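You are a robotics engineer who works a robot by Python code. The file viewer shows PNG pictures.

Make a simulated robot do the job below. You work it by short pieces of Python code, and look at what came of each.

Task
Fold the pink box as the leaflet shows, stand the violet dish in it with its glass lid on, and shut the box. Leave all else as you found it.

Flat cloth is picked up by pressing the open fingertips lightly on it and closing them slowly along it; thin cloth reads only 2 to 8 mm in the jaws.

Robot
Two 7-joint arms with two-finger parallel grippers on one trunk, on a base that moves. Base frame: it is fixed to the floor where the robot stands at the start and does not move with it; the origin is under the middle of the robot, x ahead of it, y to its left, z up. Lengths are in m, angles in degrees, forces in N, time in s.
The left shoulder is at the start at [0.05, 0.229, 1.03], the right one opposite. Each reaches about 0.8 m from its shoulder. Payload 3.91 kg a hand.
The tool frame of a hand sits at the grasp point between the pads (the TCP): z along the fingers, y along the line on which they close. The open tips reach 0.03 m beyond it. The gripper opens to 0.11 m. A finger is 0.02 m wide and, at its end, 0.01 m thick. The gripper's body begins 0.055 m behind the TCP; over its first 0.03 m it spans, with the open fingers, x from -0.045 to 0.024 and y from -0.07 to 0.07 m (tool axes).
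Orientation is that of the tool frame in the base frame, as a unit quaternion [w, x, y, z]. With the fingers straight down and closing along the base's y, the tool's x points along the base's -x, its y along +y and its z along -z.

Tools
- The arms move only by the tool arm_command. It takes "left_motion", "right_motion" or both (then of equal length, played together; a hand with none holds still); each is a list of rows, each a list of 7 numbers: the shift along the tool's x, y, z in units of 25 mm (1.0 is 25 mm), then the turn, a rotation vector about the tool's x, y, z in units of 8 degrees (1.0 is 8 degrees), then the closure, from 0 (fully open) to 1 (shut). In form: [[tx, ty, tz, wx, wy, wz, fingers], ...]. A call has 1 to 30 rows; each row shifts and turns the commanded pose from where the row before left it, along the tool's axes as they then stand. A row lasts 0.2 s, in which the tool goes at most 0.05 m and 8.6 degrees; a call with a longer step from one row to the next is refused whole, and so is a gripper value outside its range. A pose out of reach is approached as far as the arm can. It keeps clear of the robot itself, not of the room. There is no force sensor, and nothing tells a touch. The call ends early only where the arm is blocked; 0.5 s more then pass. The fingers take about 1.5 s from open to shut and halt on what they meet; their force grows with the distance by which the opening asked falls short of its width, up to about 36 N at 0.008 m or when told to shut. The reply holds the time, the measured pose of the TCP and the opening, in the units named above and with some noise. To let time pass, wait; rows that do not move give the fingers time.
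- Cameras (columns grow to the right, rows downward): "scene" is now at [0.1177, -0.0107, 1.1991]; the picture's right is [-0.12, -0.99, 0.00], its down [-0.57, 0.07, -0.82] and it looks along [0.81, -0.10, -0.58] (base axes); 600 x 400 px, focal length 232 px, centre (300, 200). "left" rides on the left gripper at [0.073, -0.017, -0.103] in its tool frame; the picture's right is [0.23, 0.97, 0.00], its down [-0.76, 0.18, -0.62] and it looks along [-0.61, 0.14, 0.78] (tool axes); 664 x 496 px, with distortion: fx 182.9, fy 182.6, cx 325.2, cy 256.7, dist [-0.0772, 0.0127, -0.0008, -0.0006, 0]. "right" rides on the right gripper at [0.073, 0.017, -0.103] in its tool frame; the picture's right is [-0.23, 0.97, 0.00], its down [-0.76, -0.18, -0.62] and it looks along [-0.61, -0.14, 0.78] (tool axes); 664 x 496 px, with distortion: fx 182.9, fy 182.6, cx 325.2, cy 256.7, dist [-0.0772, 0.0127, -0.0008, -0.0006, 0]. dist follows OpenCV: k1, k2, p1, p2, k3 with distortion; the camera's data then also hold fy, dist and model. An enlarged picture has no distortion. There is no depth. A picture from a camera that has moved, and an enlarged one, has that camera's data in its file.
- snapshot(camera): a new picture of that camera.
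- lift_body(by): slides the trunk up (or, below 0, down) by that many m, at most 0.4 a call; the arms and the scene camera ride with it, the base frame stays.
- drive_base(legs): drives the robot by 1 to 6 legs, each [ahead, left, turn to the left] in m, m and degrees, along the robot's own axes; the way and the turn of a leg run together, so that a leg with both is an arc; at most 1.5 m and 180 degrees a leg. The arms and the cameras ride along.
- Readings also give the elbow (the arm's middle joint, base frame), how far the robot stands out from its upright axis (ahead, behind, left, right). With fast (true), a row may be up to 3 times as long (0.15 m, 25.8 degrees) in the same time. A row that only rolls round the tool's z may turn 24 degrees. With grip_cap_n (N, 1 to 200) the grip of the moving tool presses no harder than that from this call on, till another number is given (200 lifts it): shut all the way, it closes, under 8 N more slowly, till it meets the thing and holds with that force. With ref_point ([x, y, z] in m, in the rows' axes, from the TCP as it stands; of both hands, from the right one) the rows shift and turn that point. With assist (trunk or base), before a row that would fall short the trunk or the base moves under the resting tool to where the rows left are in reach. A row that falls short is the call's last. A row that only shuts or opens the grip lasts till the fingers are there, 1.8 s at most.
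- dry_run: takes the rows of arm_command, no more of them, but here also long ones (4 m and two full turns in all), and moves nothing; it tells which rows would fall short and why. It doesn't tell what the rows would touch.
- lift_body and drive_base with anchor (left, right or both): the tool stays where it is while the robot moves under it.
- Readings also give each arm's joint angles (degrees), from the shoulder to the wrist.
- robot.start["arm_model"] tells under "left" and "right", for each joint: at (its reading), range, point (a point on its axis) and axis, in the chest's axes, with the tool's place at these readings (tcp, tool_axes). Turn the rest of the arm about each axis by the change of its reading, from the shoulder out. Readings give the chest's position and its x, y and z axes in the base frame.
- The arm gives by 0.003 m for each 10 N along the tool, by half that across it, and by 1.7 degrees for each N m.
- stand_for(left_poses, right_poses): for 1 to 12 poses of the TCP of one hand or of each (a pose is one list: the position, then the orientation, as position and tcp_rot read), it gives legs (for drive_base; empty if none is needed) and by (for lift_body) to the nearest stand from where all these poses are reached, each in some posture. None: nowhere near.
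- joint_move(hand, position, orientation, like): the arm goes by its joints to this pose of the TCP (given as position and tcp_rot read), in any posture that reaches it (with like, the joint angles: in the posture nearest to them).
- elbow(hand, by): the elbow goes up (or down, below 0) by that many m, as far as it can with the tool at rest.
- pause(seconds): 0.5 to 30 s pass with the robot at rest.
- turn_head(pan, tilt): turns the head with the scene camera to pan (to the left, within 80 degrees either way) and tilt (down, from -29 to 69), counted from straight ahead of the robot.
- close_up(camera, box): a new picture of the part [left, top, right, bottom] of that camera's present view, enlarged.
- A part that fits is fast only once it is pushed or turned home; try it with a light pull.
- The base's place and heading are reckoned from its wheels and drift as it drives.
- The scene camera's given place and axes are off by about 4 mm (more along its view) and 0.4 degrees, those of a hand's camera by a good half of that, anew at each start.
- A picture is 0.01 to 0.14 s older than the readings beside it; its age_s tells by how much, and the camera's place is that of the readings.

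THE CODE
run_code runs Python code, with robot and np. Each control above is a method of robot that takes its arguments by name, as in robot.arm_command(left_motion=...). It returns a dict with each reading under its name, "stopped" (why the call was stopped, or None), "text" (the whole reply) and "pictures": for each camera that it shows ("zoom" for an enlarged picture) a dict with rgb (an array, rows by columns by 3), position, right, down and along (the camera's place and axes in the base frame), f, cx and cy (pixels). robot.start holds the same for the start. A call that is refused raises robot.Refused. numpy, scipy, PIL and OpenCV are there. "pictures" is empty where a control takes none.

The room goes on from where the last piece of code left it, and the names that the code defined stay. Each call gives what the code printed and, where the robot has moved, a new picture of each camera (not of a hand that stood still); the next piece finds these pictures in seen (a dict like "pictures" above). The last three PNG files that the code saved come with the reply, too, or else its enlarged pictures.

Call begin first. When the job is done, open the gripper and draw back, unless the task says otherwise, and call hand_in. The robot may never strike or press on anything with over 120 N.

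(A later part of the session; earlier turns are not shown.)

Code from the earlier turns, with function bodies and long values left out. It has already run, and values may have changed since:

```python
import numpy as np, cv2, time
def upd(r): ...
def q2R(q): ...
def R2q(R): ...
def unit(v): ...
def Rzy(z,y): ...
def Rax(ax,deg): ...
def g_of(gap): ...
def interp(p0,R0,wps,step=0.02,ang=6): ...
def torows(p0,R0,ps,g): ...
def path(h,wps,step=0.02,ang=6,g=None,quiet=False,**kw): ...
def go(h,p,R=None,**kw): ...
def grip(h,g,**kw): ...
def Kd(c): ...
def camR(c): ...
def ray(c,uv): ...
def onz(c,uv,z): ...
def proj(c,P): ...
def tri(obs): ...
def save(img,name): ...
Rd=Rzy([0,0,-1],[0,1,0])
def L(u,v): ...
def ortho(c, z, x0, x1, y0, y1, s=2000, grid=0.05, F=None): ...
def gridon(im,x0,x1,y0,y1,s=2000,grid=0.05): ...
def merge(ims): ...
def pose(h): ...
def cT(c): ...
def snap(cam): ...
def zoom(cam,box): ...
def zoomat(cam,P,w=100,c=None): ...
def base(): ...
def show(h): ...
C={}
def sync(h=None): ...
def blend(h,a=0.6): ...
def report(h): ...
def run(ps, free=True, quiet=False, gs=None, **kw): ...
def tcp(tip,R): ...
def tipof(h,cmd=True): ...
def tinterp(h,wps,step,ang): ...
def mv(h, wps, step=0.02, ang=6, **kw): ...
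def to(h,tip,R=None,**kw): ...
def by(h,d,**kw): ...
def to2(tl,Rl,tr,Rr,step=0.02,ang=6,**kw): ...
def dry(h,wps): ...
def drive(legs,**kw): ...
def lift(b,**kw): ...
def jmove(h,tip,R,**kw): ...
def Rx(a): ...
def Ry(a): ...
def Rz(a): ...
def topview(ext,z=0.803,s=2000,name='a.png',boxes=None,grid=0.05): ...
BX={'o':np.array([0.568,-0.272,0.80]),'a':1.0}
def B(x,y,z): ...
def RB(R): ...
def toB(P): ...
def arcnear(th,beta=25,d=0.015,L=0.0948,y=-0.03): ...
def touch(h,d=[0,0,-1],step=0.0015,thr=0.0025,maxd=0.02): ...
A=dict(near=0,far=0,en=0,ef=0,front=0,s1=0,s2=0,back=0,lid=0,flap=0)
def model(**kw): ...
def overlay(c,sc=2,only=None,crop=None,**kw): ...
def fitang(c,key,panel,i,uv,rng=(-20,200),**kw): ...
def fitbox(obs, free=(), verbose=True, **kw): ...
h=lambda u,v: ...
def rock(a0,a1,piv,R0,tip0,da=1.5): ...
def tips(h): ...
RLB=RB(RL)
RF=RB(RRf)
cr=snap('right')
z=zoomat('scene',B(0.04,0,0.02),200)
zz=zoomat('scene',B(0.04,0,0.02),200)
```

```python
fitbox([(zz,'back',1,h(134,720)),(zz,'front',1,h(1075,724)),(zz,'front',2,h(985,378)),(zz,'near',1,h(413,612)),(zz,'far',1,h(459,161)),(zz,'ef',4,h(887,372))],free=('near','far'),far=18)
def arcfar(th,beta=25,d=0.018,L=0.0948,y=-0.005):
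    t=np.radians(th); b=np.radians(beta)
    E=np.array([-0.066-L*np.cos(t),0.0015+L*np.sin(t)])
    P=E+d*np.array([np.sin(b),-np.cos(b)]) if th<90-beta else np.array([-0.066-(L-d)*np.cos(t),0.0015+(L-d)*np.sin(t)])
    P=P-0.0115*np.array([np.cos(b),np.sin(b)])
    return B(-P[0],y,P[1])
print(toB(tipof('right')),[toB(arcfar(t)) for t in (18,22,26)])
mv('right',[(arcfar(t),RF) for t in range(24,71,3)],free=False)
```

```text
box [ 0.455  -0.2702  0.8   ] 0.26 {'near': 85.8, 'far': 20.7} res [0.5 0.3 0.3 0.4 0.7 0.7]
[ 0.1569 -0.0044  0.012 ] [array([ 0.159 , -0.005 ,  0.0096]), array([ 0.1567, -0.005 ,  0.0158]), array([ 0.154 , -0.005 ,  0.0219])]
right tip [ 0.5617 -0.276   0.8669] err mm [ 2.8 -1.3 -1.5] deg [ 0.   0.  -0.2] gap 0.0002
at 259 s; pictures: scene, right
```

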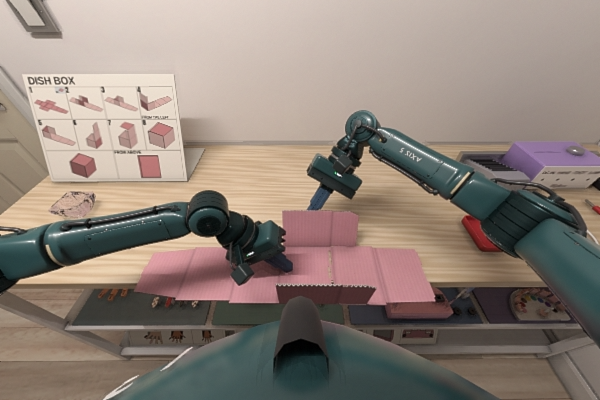

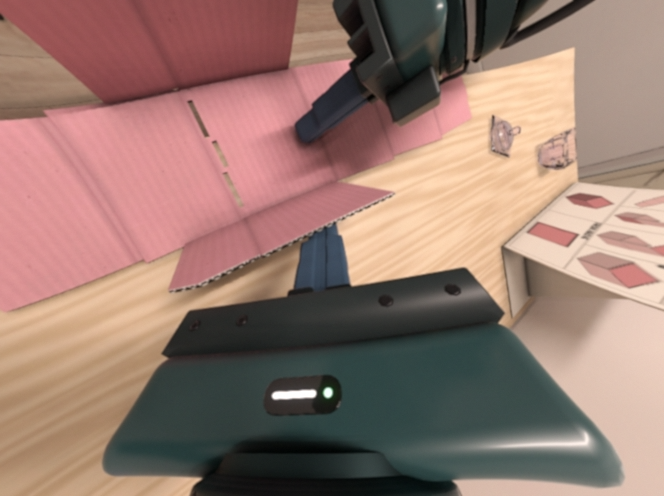

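```python
mv('right',[(arcfar(t,y=-0.012),RF) for t in list(range(73,110,3))+[110]],free=False)
upd(robot.pause(seconds=12))
z1=zoomat('scene',B(0.02,0,0.04),170)
mv('right',[(arcfar(t,y=-0.012),RF) for t in range(105,64,-5)],free=False)
z2=zoomat('scene',B(0.02,0,0.04),170)
save(overlay(z1,far=112),'a.png');save(overlay(z2,far=88),'b.png')
```

```text
right tip [ 0.5073 -0.2825  0.8693] err mm [ 2.2 -0.5  0.4] deg [ 0.   0.  -0.2] gap 0.0002
right tip [ 0.5636 -0.2833  0.8664] err mm [-0.3 -1.5  0.1] deg [ 0.   0.1 -0. ] gap 0.0002
at 276 s; pictures: scene, right, a.png, b.png
```

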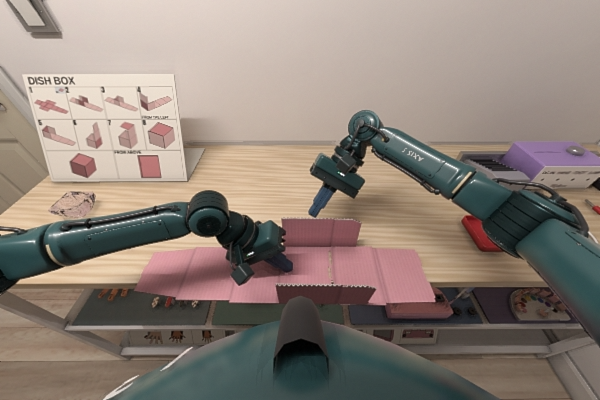

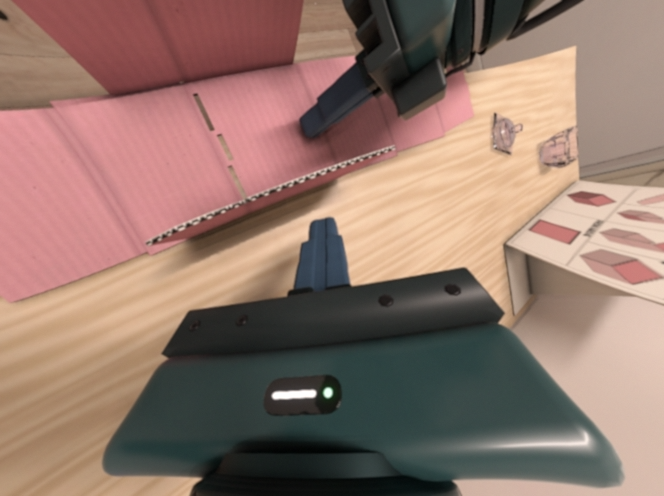

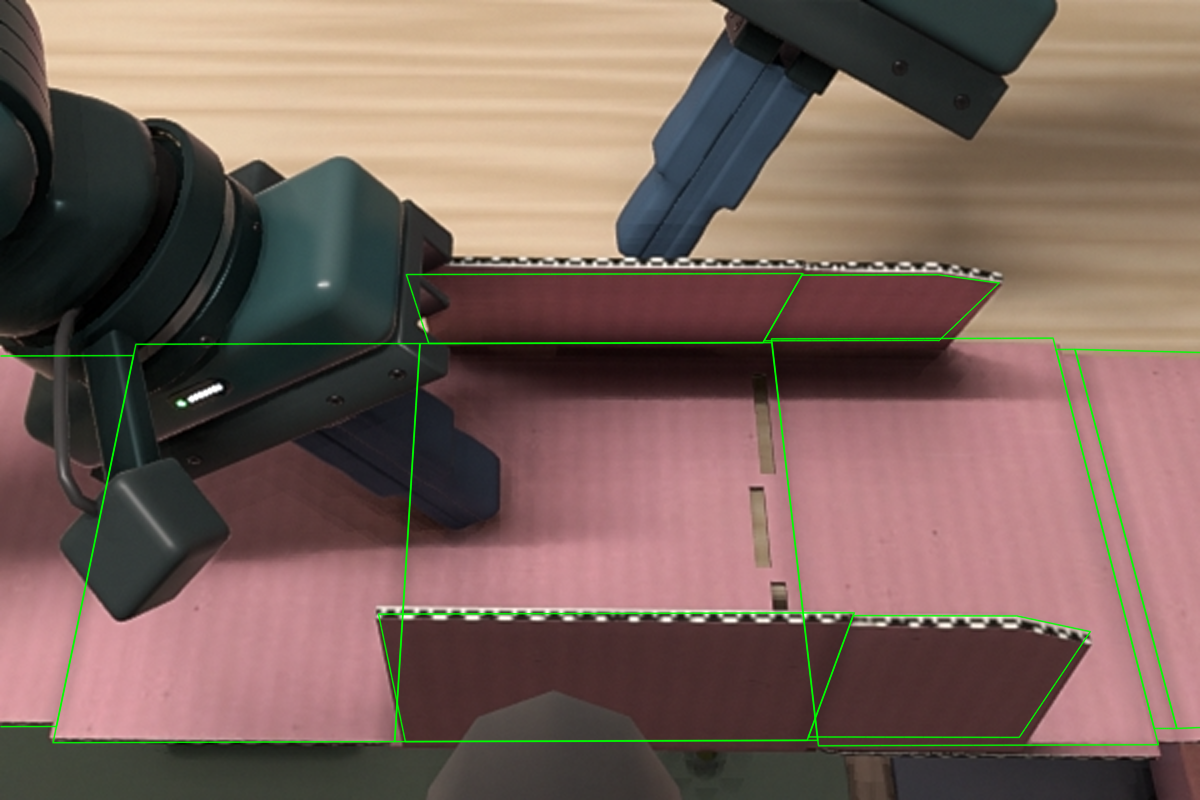

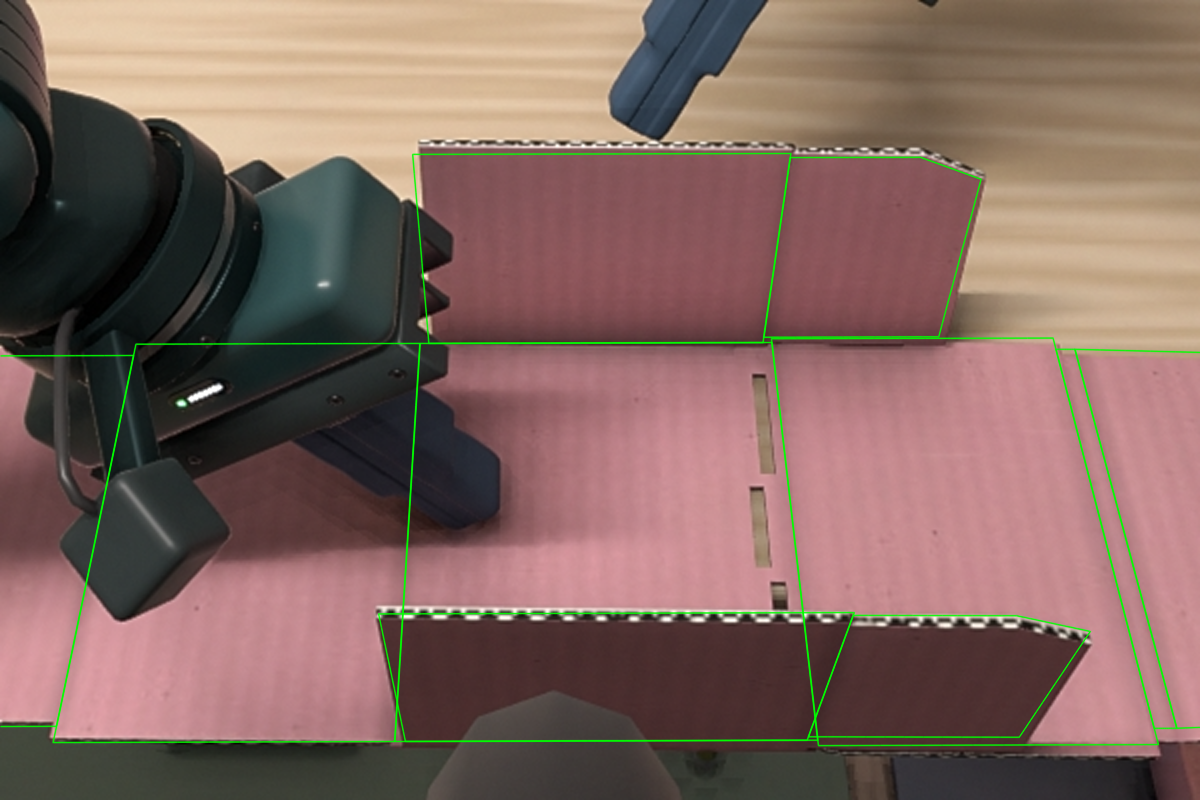

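```python
mv('right',[(arcfar(t,y=-0.012),RF) for t in list(range(73,112,4))+[112.5]],free=False)
upd(robot.pause(seconds=12))
mv('right',[(arcfar(t,y=-0.012),RF) for t in range(105,64,-5)],free=False,quiet=True)
to('right',B(0.115,-0.10,0.06),RF,quiet=True)
to('left',B(0.007,0.038,0.02),RLB,step=0.005,quiet=True)
to('left',B(0.007,0.10,0.05),RLB,quiet=True)
dry('left',[(B(0.007,0.09,0.04),RB(Rd)),(B(0.007,0.09,0.0),RB(Rd))])
to('left',B(0.007,0.11,0.05),RB(Rd))
grip('left',0)
to('left',B(0.007,0.09,0.03),RB(Rd),quiet=True)
to('left',B(0.007,0.09,0.009),RB(Rd),step=0.008)
to('left',B(0.007,0.09,-0.0015),RB(Rd),step=0.003,free=False)
zz=zoomat('scene',B(0.0,-0.05,0.04),170); save(overlay(zz,far=88),'a.png')
```

```text
right tip [ 0.504  -0.2817  0.8681] err mm [2.  0.3 0.5] deg [ 0.   0.1 -0.1] gap 0.0002
left every row is in reach
left tip [ 0.461  -0.1609  0.8516] err mm [-0.5 -0.9  1.6] deg [ 0.3 -0.  -0.1] gap 0.0
left gap 0.1098
left tip [ 0.4616 -0.1804  0.8084] err mm [ 0.1 -0.1 -0.6] deg [-0.1  0.   0. ] gap 0.1098
left tip [ 0.4617 -0.1806  0.8029] err mm [ 0.  -0.4  4.4] deg [-0.  -0.1 -0.5] gap 0.1099
at 302 s; pictures: scene, right, left, a.png
```

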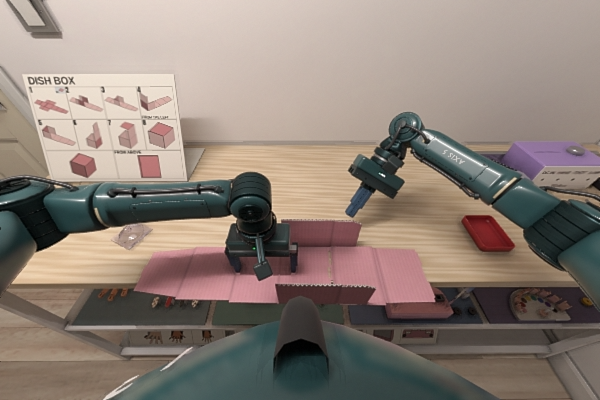

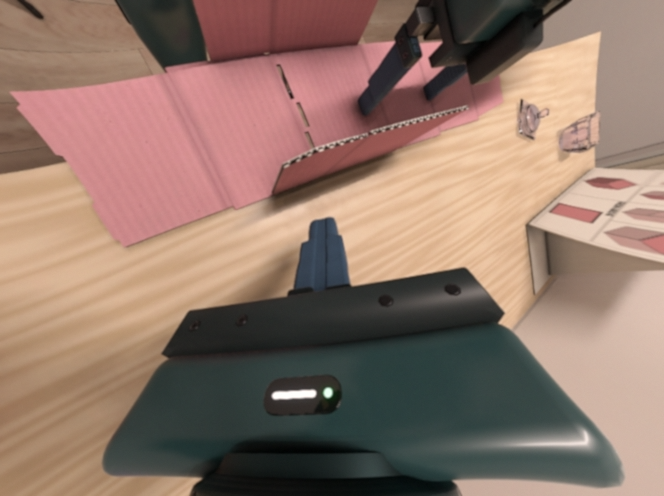

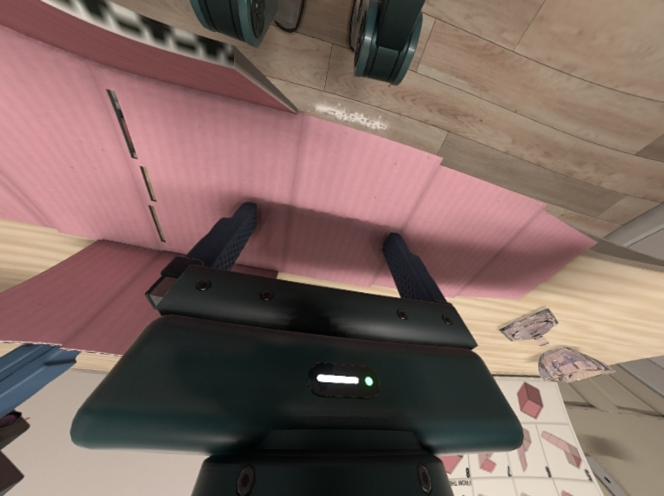

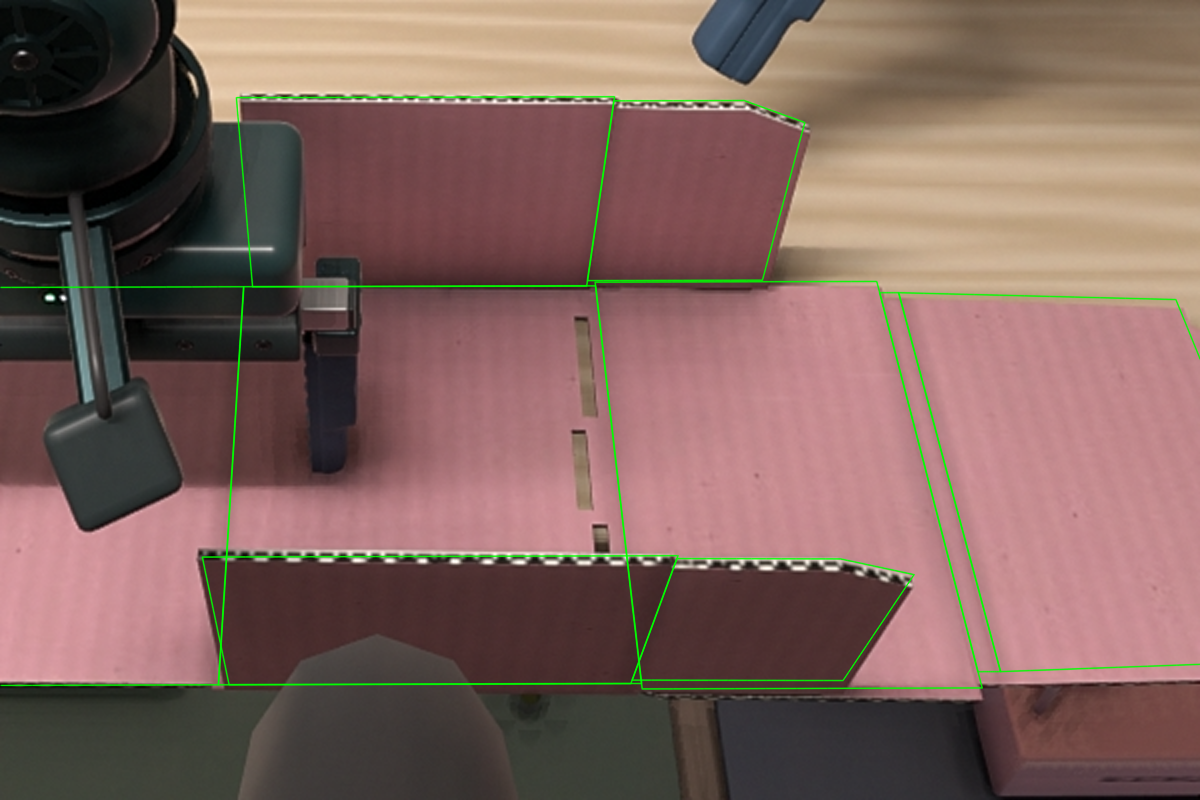

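```python
fitbox([(zz,'base',3,h(219,687)),(zz,'front',1,h(981,698)),(zz,'front',2,h(880,287)),(zz,'near',1,h(199,553)),(zz,'far',1,h(241,97))],free=('near','far'),far=88)
def earp(s,e,r=0.044,z=0.022,off=0.012):
    t=np.radians(e); w=np.array([-s*np.sin(t),-np.cos(t)]); n=np.array([s*np.cos(t),-np.sin(t)])
    p=np.array([s*0.0665,-0.0565])+r*w+off*n; return B(p[0],p[1],z)
RE=RB(Ry(15)@Rx(25)@Rd)
to('right',earp(1,-12),RE,step=0.01)
mv('right',[(earp(1,e),RE) for e in range(-8,91,5)],free=False)
z1=zoomat('scene',B(0.0,-0.05,0.04),170); save(overlay(z1,ef=90),'a.png')
```

```text
box [ 0.4538 -0.2706  0.8   ] -0.32 {'near': 86.7, 'far': 87.6} res [0.7 0.6 0.4 0.3 0.5]
right tip [ 0.5426 -0.369   0.8224] err mm [ 2.  -0.9  0.3] deg [0.1 0.1 0. ] gap 0.0002
right tip [ 0.4817 -0.3475  0.823 ] err mm [ 4.8 -5.5  1.3] deg [-1.2 -0.4 -0.2] gap 0.0002
at 308 s; pictures: scene, right, a.png
```

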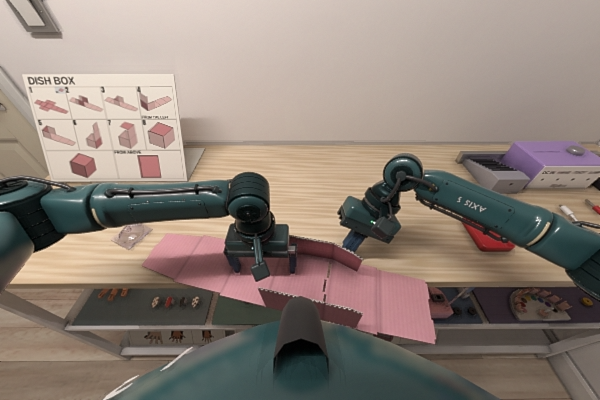

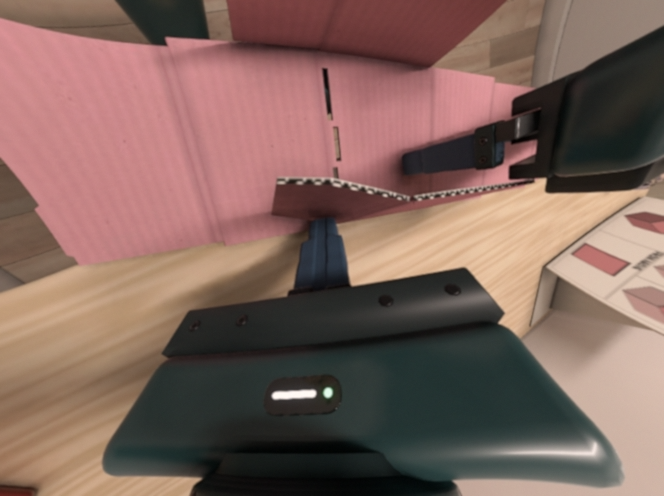

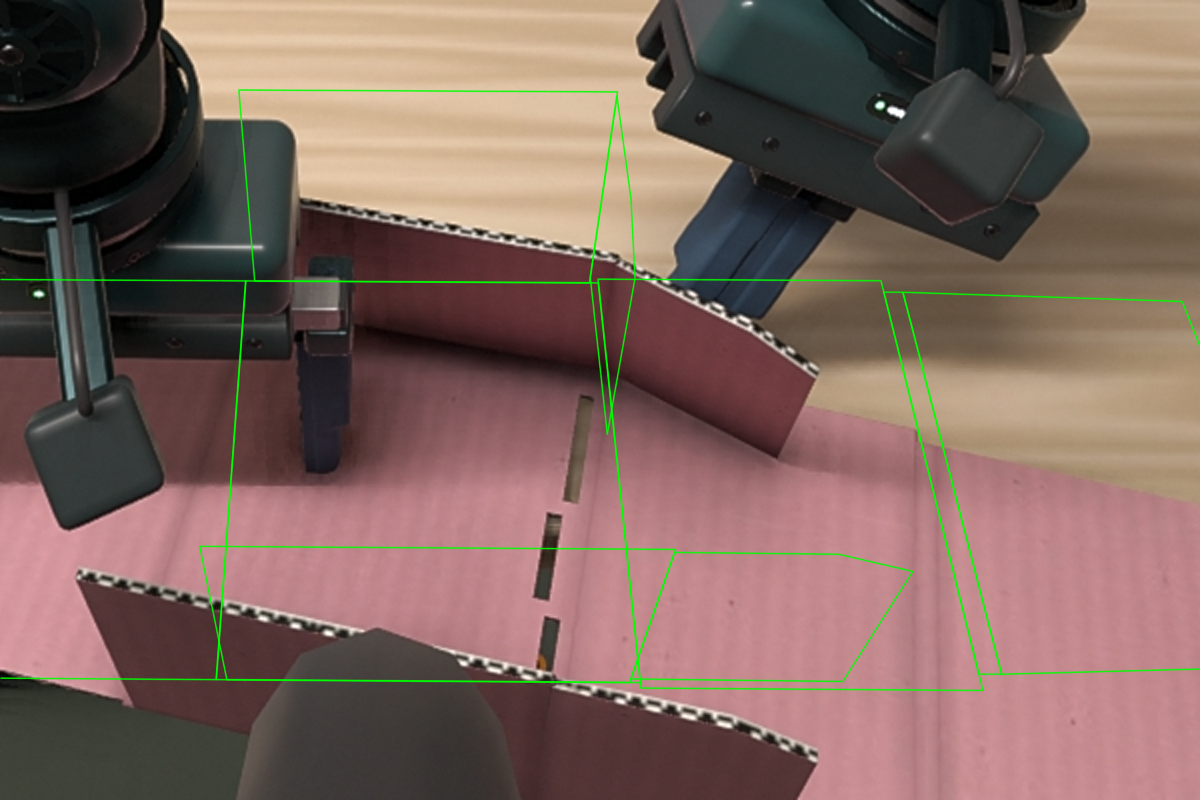

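```python
ca=snap('right'); cb=snap('left')
by('right',[0.03,-0.025,0.0],step=0.005,free=False)
by('right',[0.02,-0.01,0.02],step=0.01)
report('left')
zz=zoomat('scene',B(0.0,-0.05,0.04),200); save(cv2.resize(zz['rgb'],None,fx=2,fy=2,interpolation=cv2.INTER_CUBIC),'a.png')
save(cb['rgb'],'b.png')
```

```text
right tip [ 0.5061 -0.3665  0.8231] err mm [-0.5  0.1  1.1] deg [-0.3  0.1  0.1] gap 0.0002
right tip [ 0.526  -0.3765  0.8429] err mm [-0.5  0.1  0.9] deg [-0.3  0.1  0.1] gap 0.0002
left tip [ 0.4609 -0.1812  0.8027] err mm [-0.6 -1.1  4.2] deg [ 0.1  0.1 -0.5] gap 0.1097
at 312 s; pictures: scene, right, a.png, b.png
```

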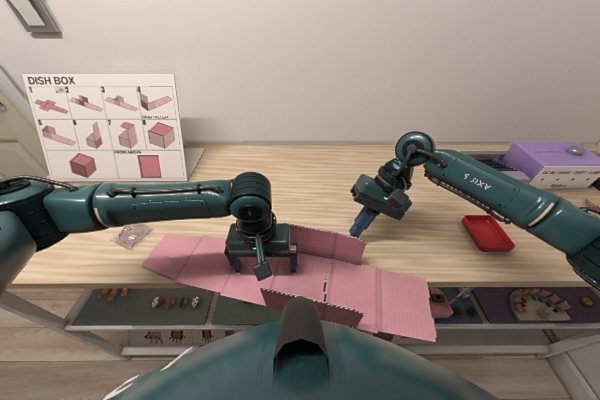

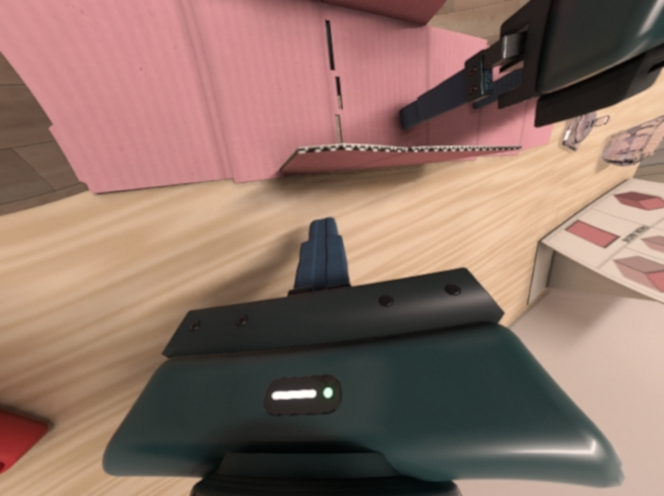

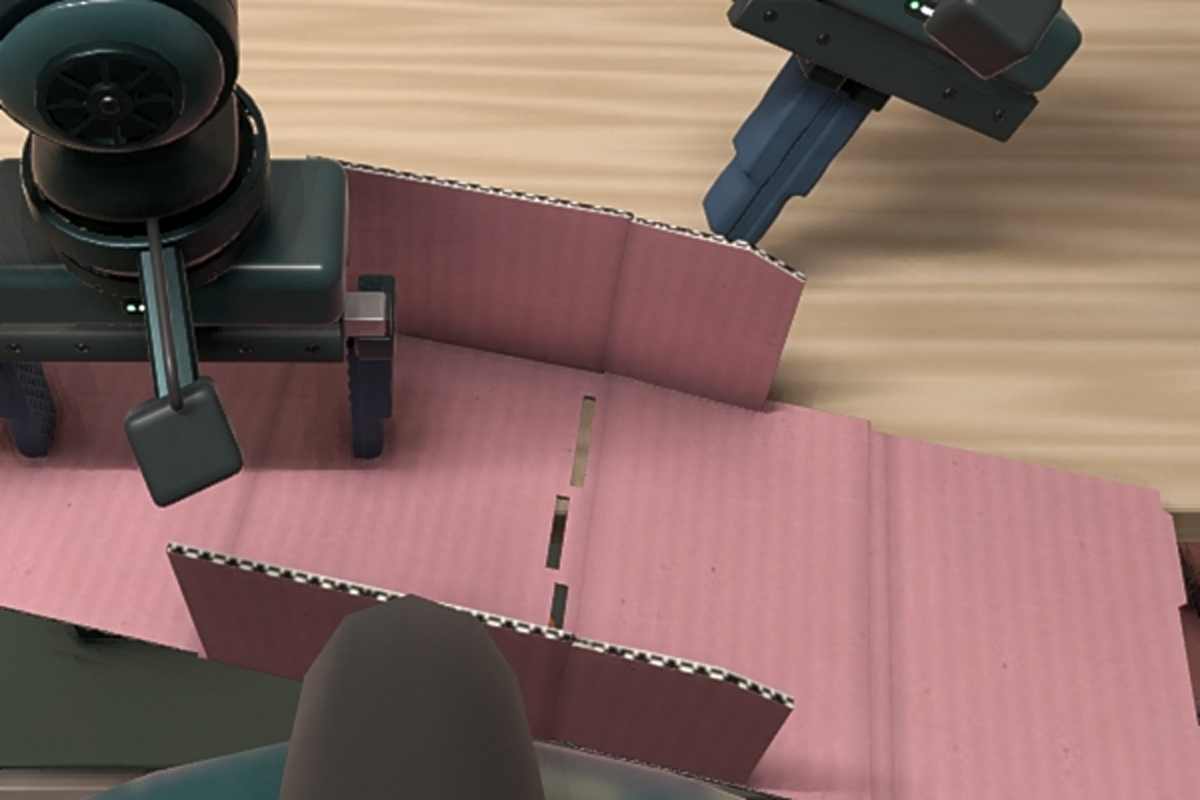

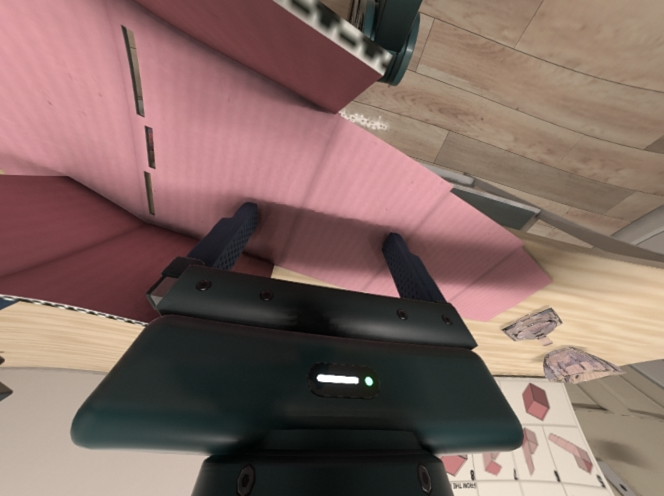

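```python
BX['o']=np.array([0.435,-0.265,0.8]); BX['a']=-10
fitbox([(zz,'base',3,h(198,657)),(zz,'front',2,h(869,420)),(zz,'inner',2,h(1158,492)),(zz,'near',1,h(168,548)),(zz,'far',2,h(630,214)),(zz,'ef',3,h(804,276))],free=('near','far','ef'))
save(overlay(zz),'a.png')
to('right',[0.58,-0.42,0.90],RE,quiet=True)
t=tipof('left'); R=C['left'][1]
to('left',t+[0.04,0,0],Rz(10)@R,step=0.003,ang=0.8,free=False)
z2=zoomat('scene',B(0.0,-0.05,0.04),200); save(cv2.resize(z2['rgb'],None,fx=2,fy=2,interpolation=cv2.INTER_CUBIC),'b.png')
```

```text
box [ 0.4339 -0.2594  0.8   ] -12.22 {'near': 86.4, 'far': 87.7, 'ef': 3.6} res [1.1 0.4 1.5 0.2 0.4 0.1]
left tip [ 0.502  -0.1822  0.8037] err mm [ 0.7 -2.   5.2] deg [-0.   0.5 -0.7] gap 0.1097
at 316 s; pictures: scene, right, left, a.png, b.png
```

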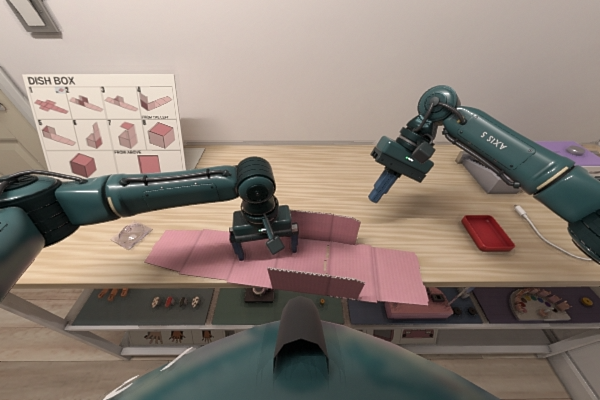

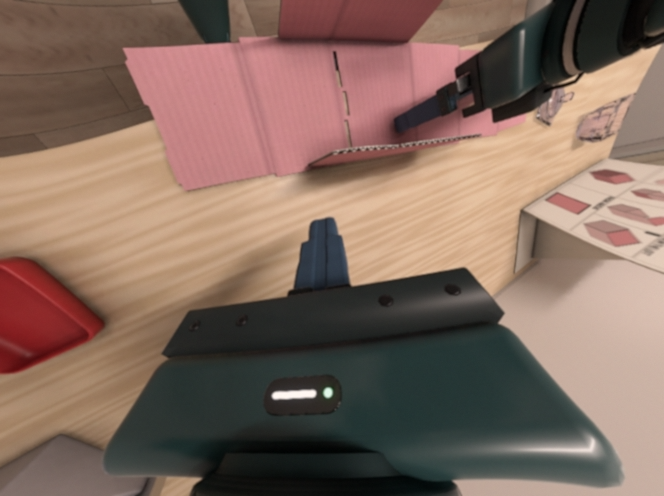

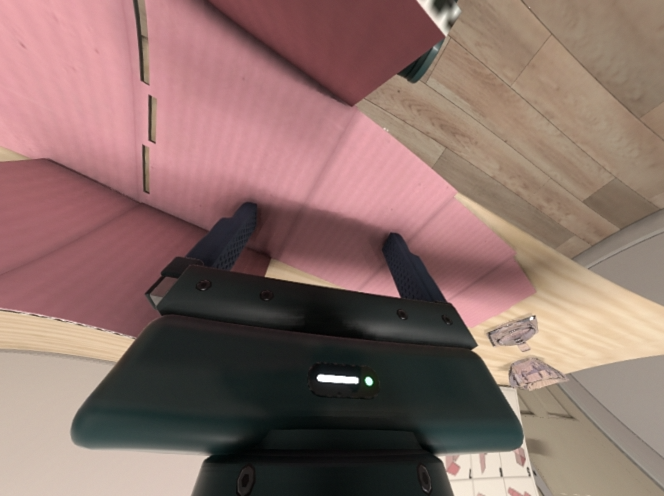

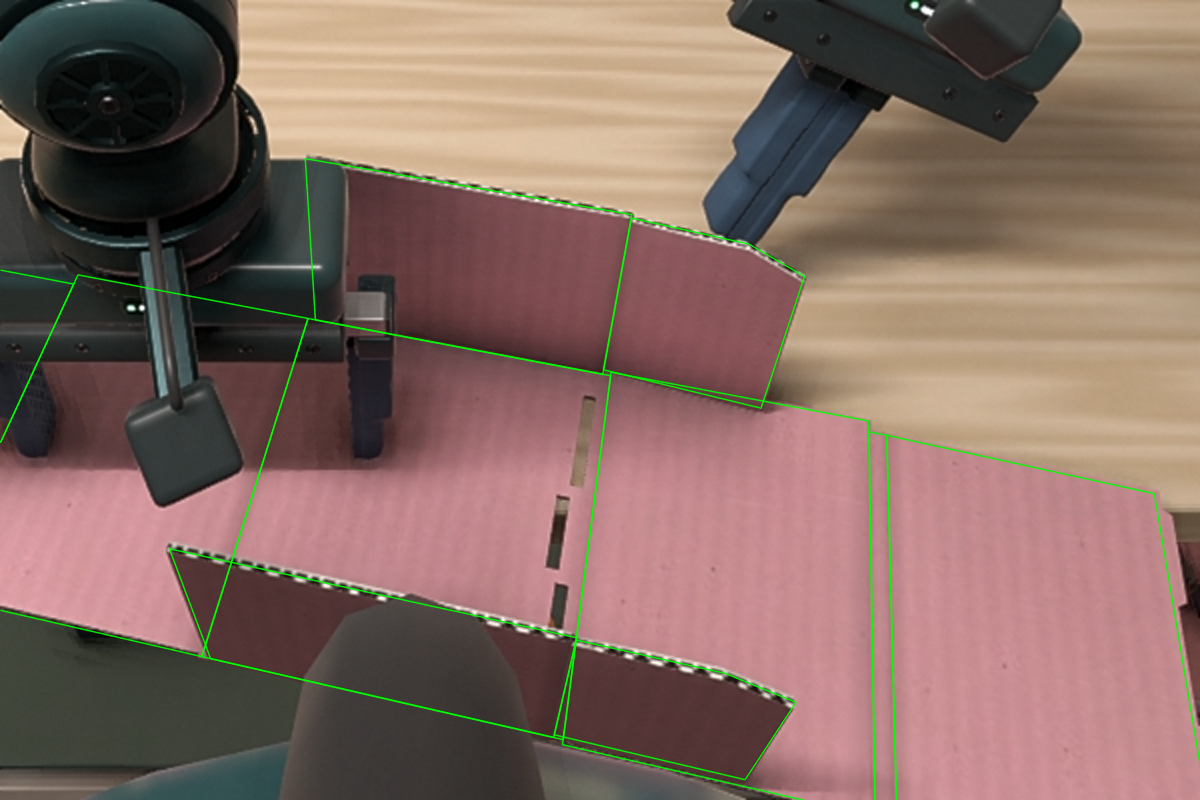

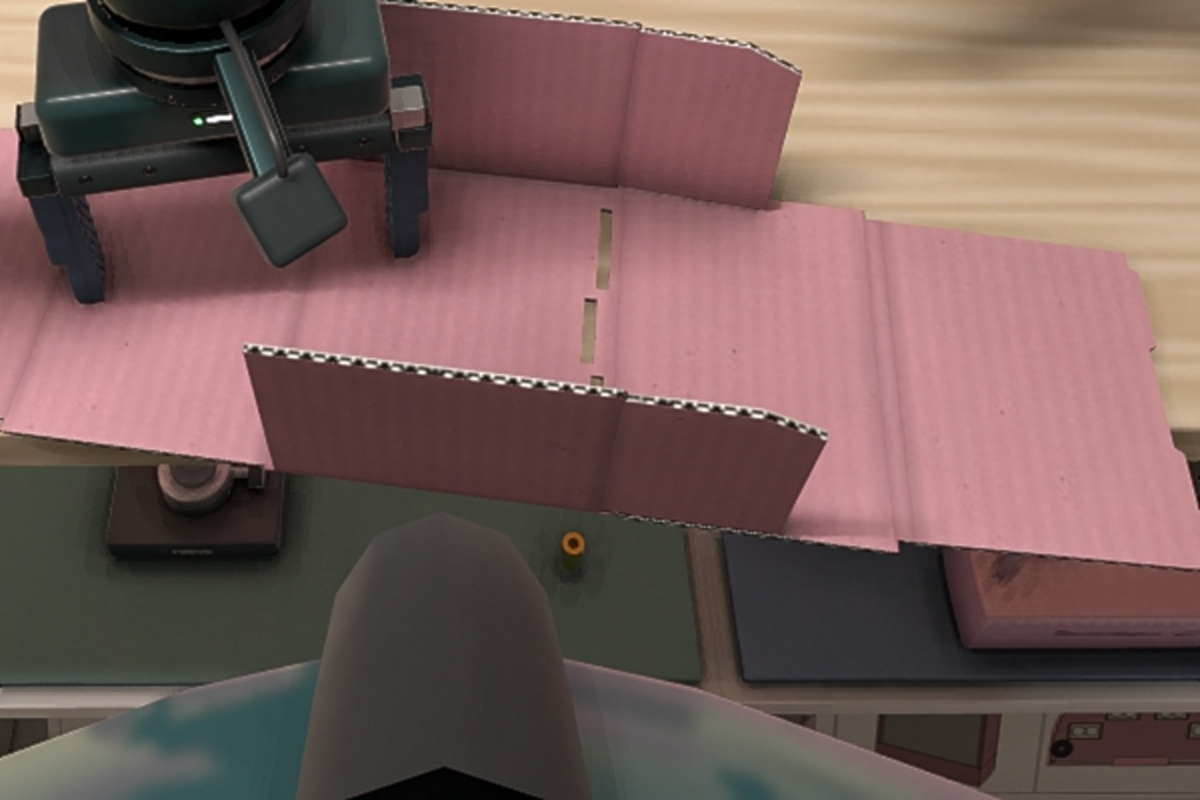

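```python
BX['o']=np.array([0.475,-0.265,0.8]); BX['a']=-7
fitbox([(z2,'base',3,h(265,467)),(z2,'front',2,h(863,212)),(z2,'front',1,h(897,551)),(z2,'inner',2,h(1125,254)),(z2,'near',1,h(245,348)),(z2,'far',2,h(640,25)),(z2,'ef',3,h(801,71)),(z2,'en',3,h(826,436))],free=('near','far','ef','en'))
by('left',[0,0,0.015],step=0.005,free=False,quiet=True)
to('left',B(0.0,0.128,0.015),RB(Rd),step=0.01)
to('left',B(0.0,0.128,0.008),RB(Rd),step=0.01)
to('left',B(0.0,0.128,-0.001),RB(Rd),step=0.003,free=False)
def earpose(s,e,r=0.036,z=0.055,twist=0,wall=87):
    t=np.radians(e); w=np.array([-s*np.sin(t),-np.cos(t)])
    p=np.array([s*(0.066+(z+0.01)/np.tan(np.radians(wall))),-0.0565])+r*w
    return B(p[0],p[1],z), RB(Rz(-90-s*(e+twist))@Rd)
dry('right',[earpose(1,3,z=0.12),earpose(1,3),earpose(1,40),earpose(1,80),earpose(1,115),earpose(1,90,z=0.12),earpose(-1,0,z=0.12),earpose(-1,0),earpose(-1,60),earpose(-1,115)])
zz=zoomat('scene',B(0.0,-0.05,0.04),200); save(overlay(zz),'a.png')
```

```text
box [ 0.4762 -0.2626  0.8   ] -7.31 {'near': 86.2, 'far': 87.1, 'ef': 3.6, 'en': -0.3} res [0.6 0.2 0.3 1.  0.3 0.2 0.  0.3]
left tip [ 0.494  -0.1369  0.8175] err mm [ 1.6 -1.3  2.5] deg [-0.1  0.2 -0.3] gap 0.1097
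left tip [ 0.4923 -0.1341  0.8074] err mm [-0.   1.5 -0.6] deg [-0.1  0.2 -0.2] gap 0.1097
left tip [ 0.4931 -0.1369  0.8032] err mm [ 0.4 -1.3  4.2] deg [-0.1 -0.3 -0.2] gap 0.1098
right every row is in reach
at 320 s; pictures: scene, left, a.png
```

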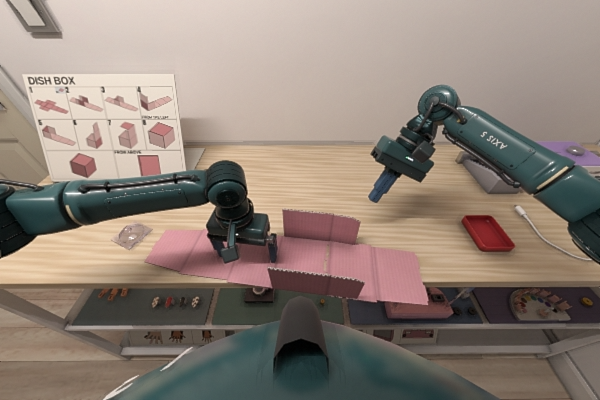

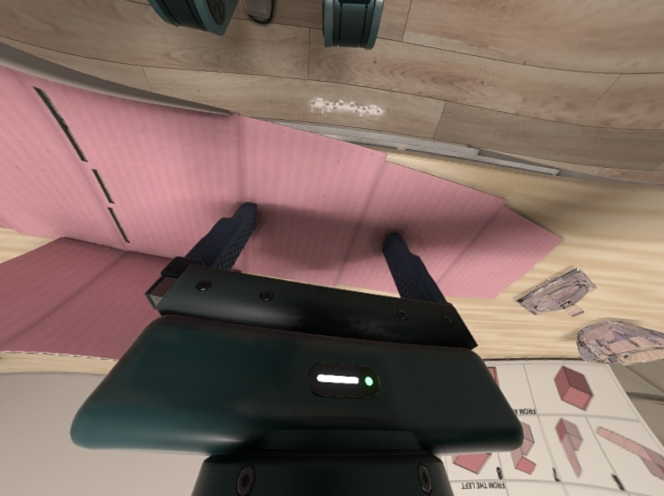

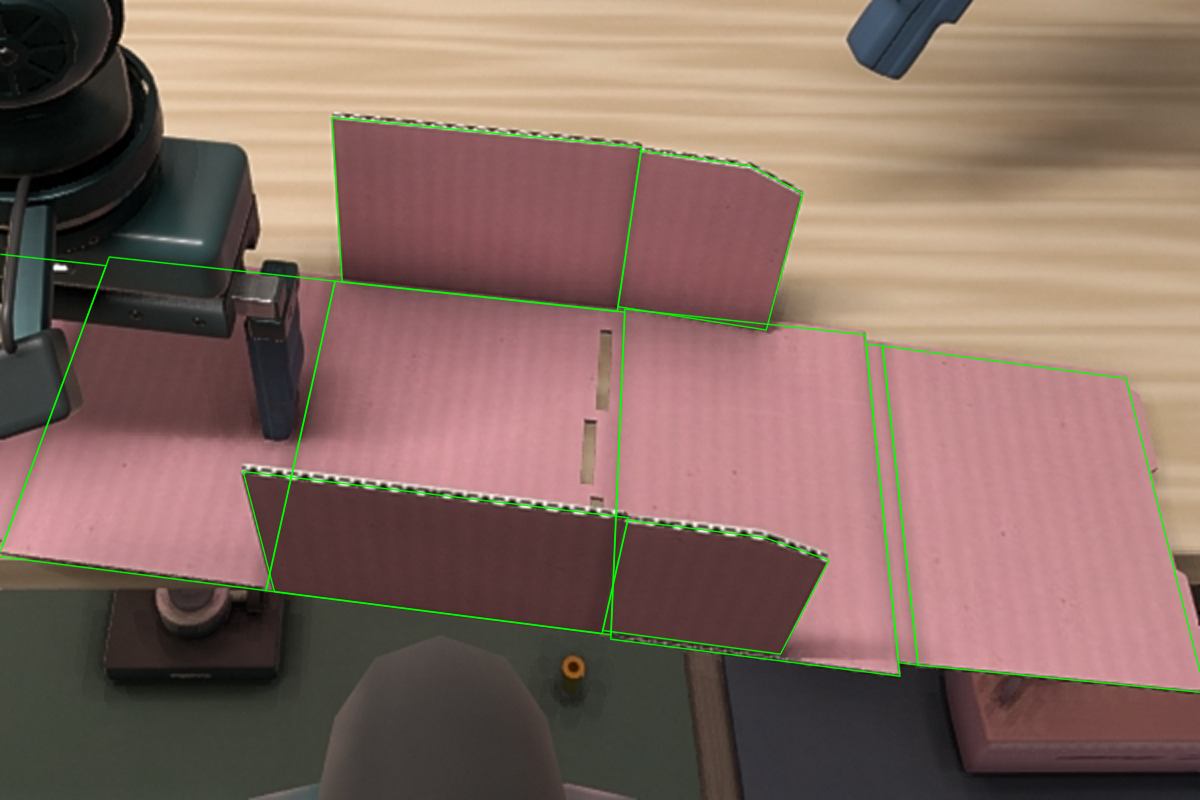

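```python
t,R=earpose(1,3,z=0.125)
to('right',t,R,ang=8,quiet=True)
grip('right',g_of(0.03))
to('right',*earpose(1,3,z=0.105),step=0.01,quiet=True)
to('right',*earpose(1,3),step=0.01)
grip('right',g_of(0.0065))
mv('right',[earpose(1,3,twist=4),earpose(1,3,twist=8)]+[earpose(1,e,twist=8) for e in range(7,46,4)],free=False)
zz=zoomat('scene',B(0.0,-0.05,0.04),200); save(overlay(zz,ef=43),'a.png')
```

```text
right gap 0.0301
right tip [ 0.5307 -0.3625  0.8546] err mm [-0.7  0.3 -0.4] deg [0.1 0.1 0. ] gap 0.0301
right gap 0.0055
right tip [ 0.5103 -0.3513  0.856 ] err mm [ 0.1 -0.9  1. ] deg [ 0.  0. -0.] gap 0.0064
at 330 s; pictures: scene, right, a.png
```

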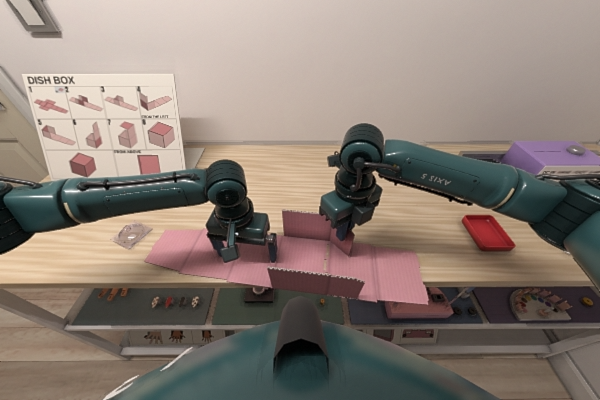

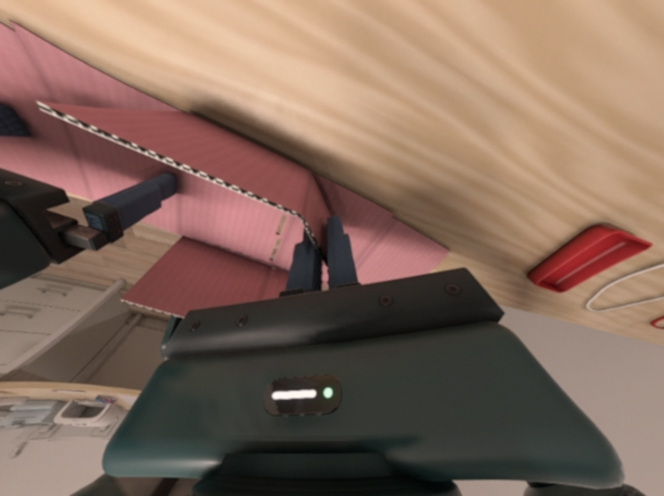

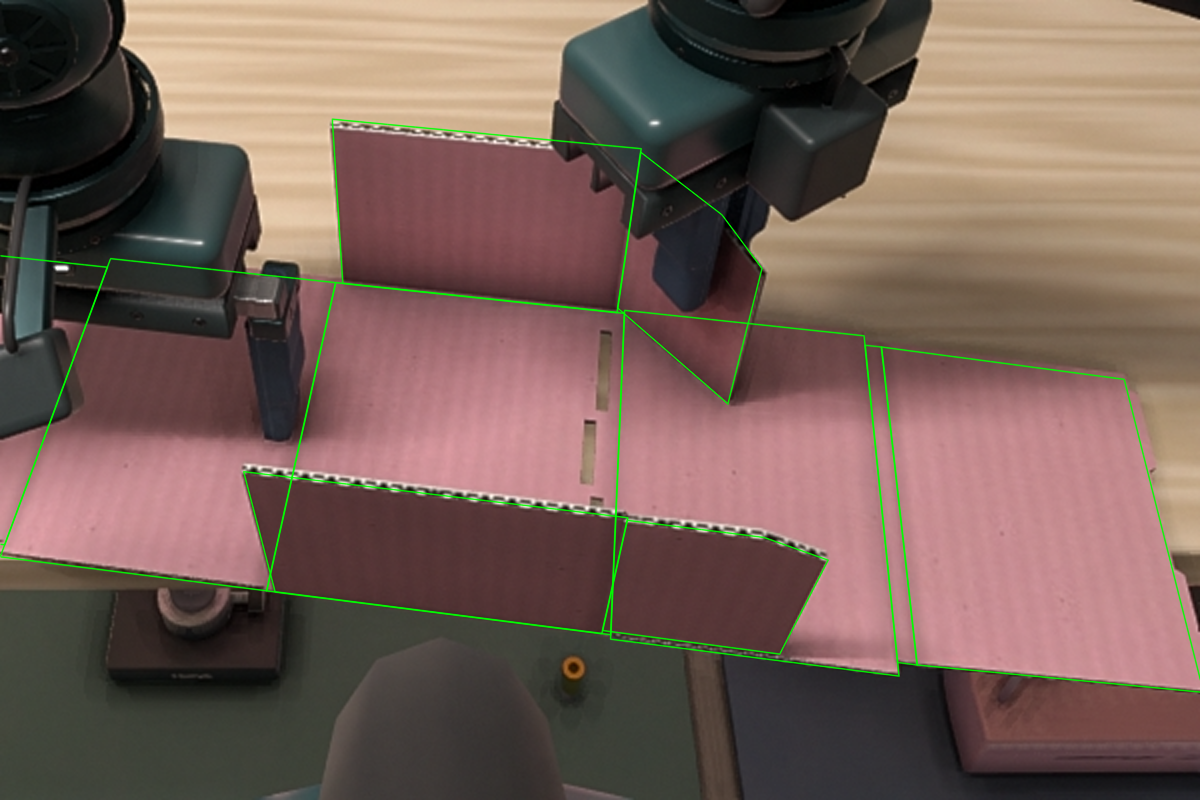

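```python
mv('right',[earpose(1,e,twist=8) for e in list(range(47,116,4))+[116]],free=False)
upd(robot.pause(seconds=12))
z1=zoomat('scene',B(0.0,-0.05,0.04),200); save(overlay(z1,ef=114),'a.png')
mv('right',[earpose(1,e,twist=tw) for e,tw in ((112,7),(108,6),(104,5),(100,3),(96,2),(92,1),(90,0))],free=False)
grip('right',g_of(0.025))
to('right',*earpose(1,90,z=0.13),step=0.012,quiet=True)
to('right',*earpose(-1,0,z=0.13),ang=8)
zz=zoomat('scene',B(0.0,-0.05,0.04),200); save(overlay(zz,ef=90),'b.png')
```

```text
right tip [ 0.5063 -0.3087  0.8552] err mm [-1.4 -1.   0.2] deg [ 0.   0.1 -0.2] gap 0.0064
right tip [ 0.503  -0.3226  0.8566] err mm [0.8 0.3 1.6] deg [-0.2 -0.1 -0.2] gap 0.006
right gap 0.025
right tip [ 0.3923 -0.3461  0.9291] err mm [ 0.6 -1.1 -0.9] deg [0.1 0.1 0.1] gap 0.025
at 354 s; pictures: scene, right, a.png, b.png
```

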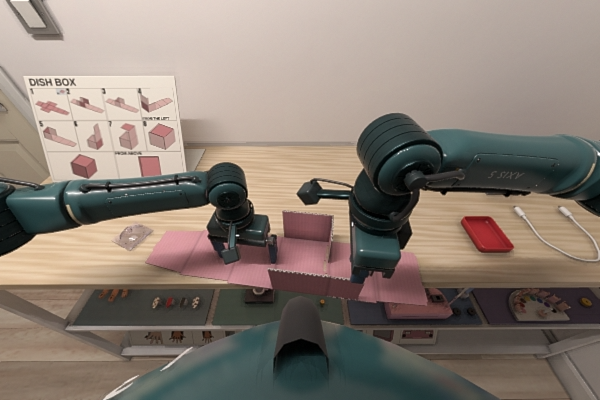

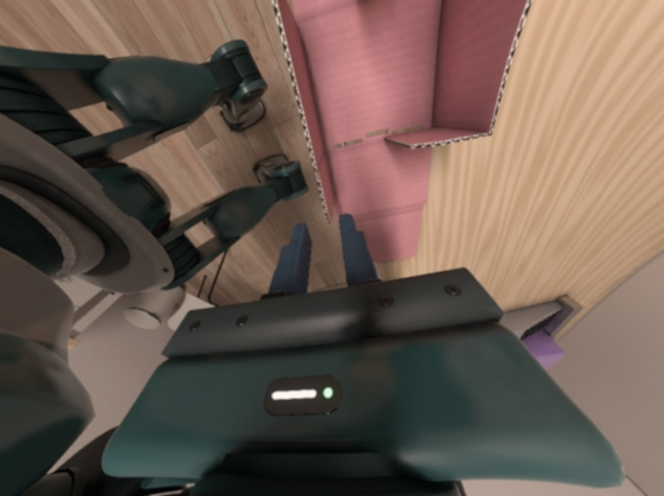

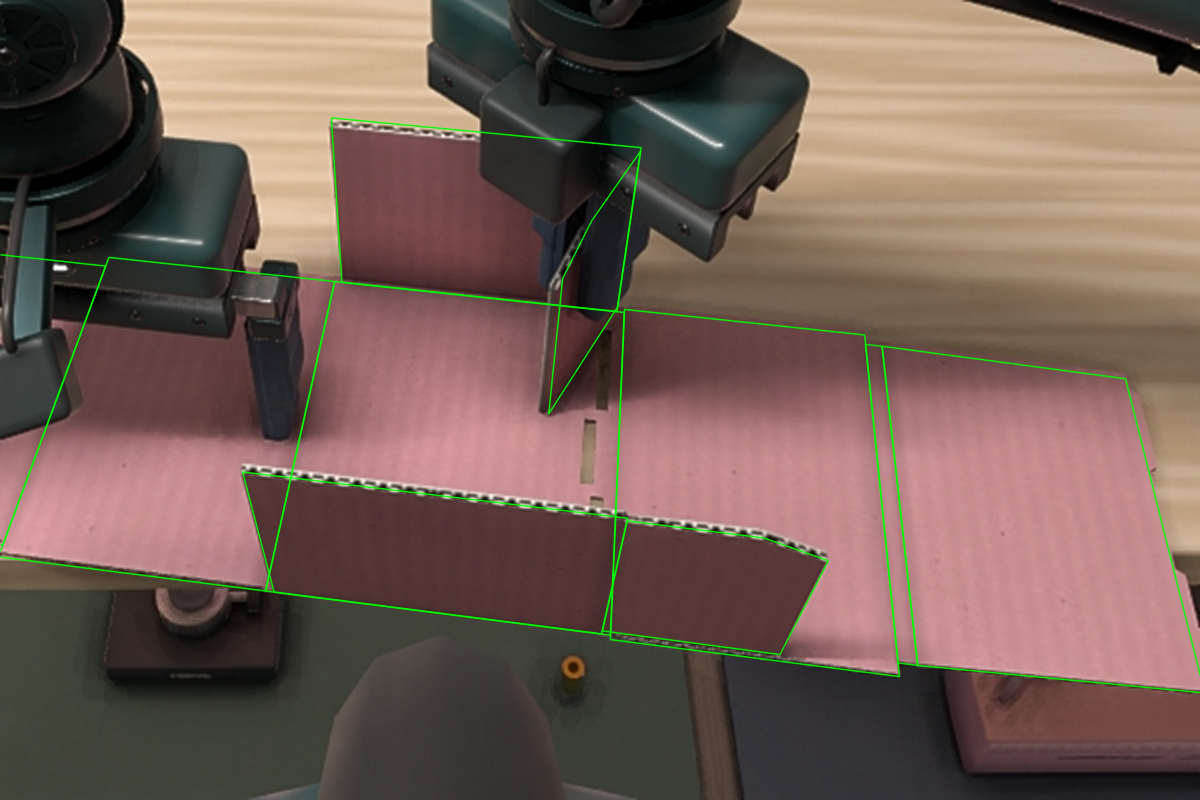

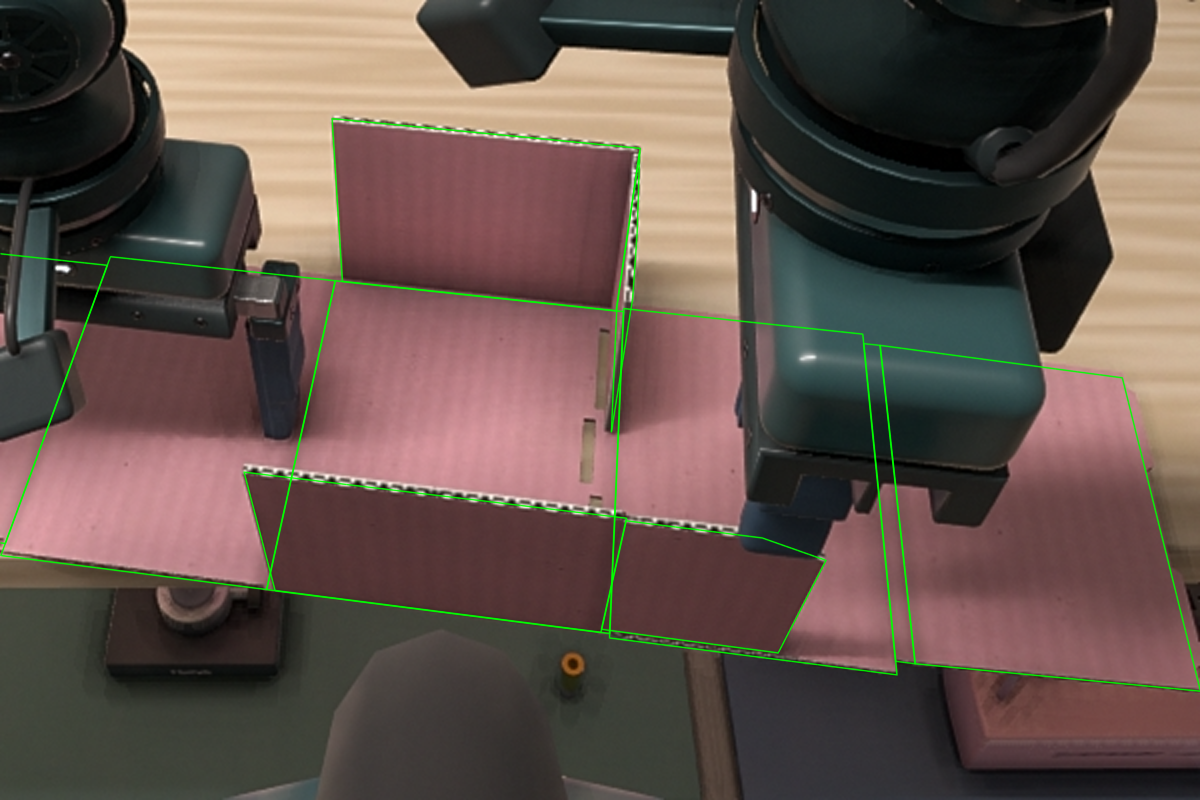

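```python
A['ef']=90
to('right',*earpose(-1,0,z=0.105,wall=86.3),step=0.01,quiet=True)
to('right',*earpose(-1,0,wall=86.3),step=0.01)
grip('right',g_of(0.0065))
mv('right',[earpose(-1,0,twist=4,wall=86),earpose(-1,0,twist=8,wall=86)]+[earpose(-1,e,twist=8,wall=86) for e in range(4,45,4)],free=False)
zz=zoomat('scene',B(0.0,-0.05,0.04),200); save(overlay(zz,en=43),'a.png')
```

```text
right tip [ 0.395  -0.3444  0.855 ] err mm [ 0.2  0.9 -0. ] deg [ 0.2 -0.  -0.1] gap 0.025
right gap 0.0061
right tip [ 0.4212 -0.3404  0.8554] err mm [ 0.5 -2.   0.4] deg [ 0.  -0.2  0.1] gap 0.0073
at 360 s; pictures: scene, right, a.png
```

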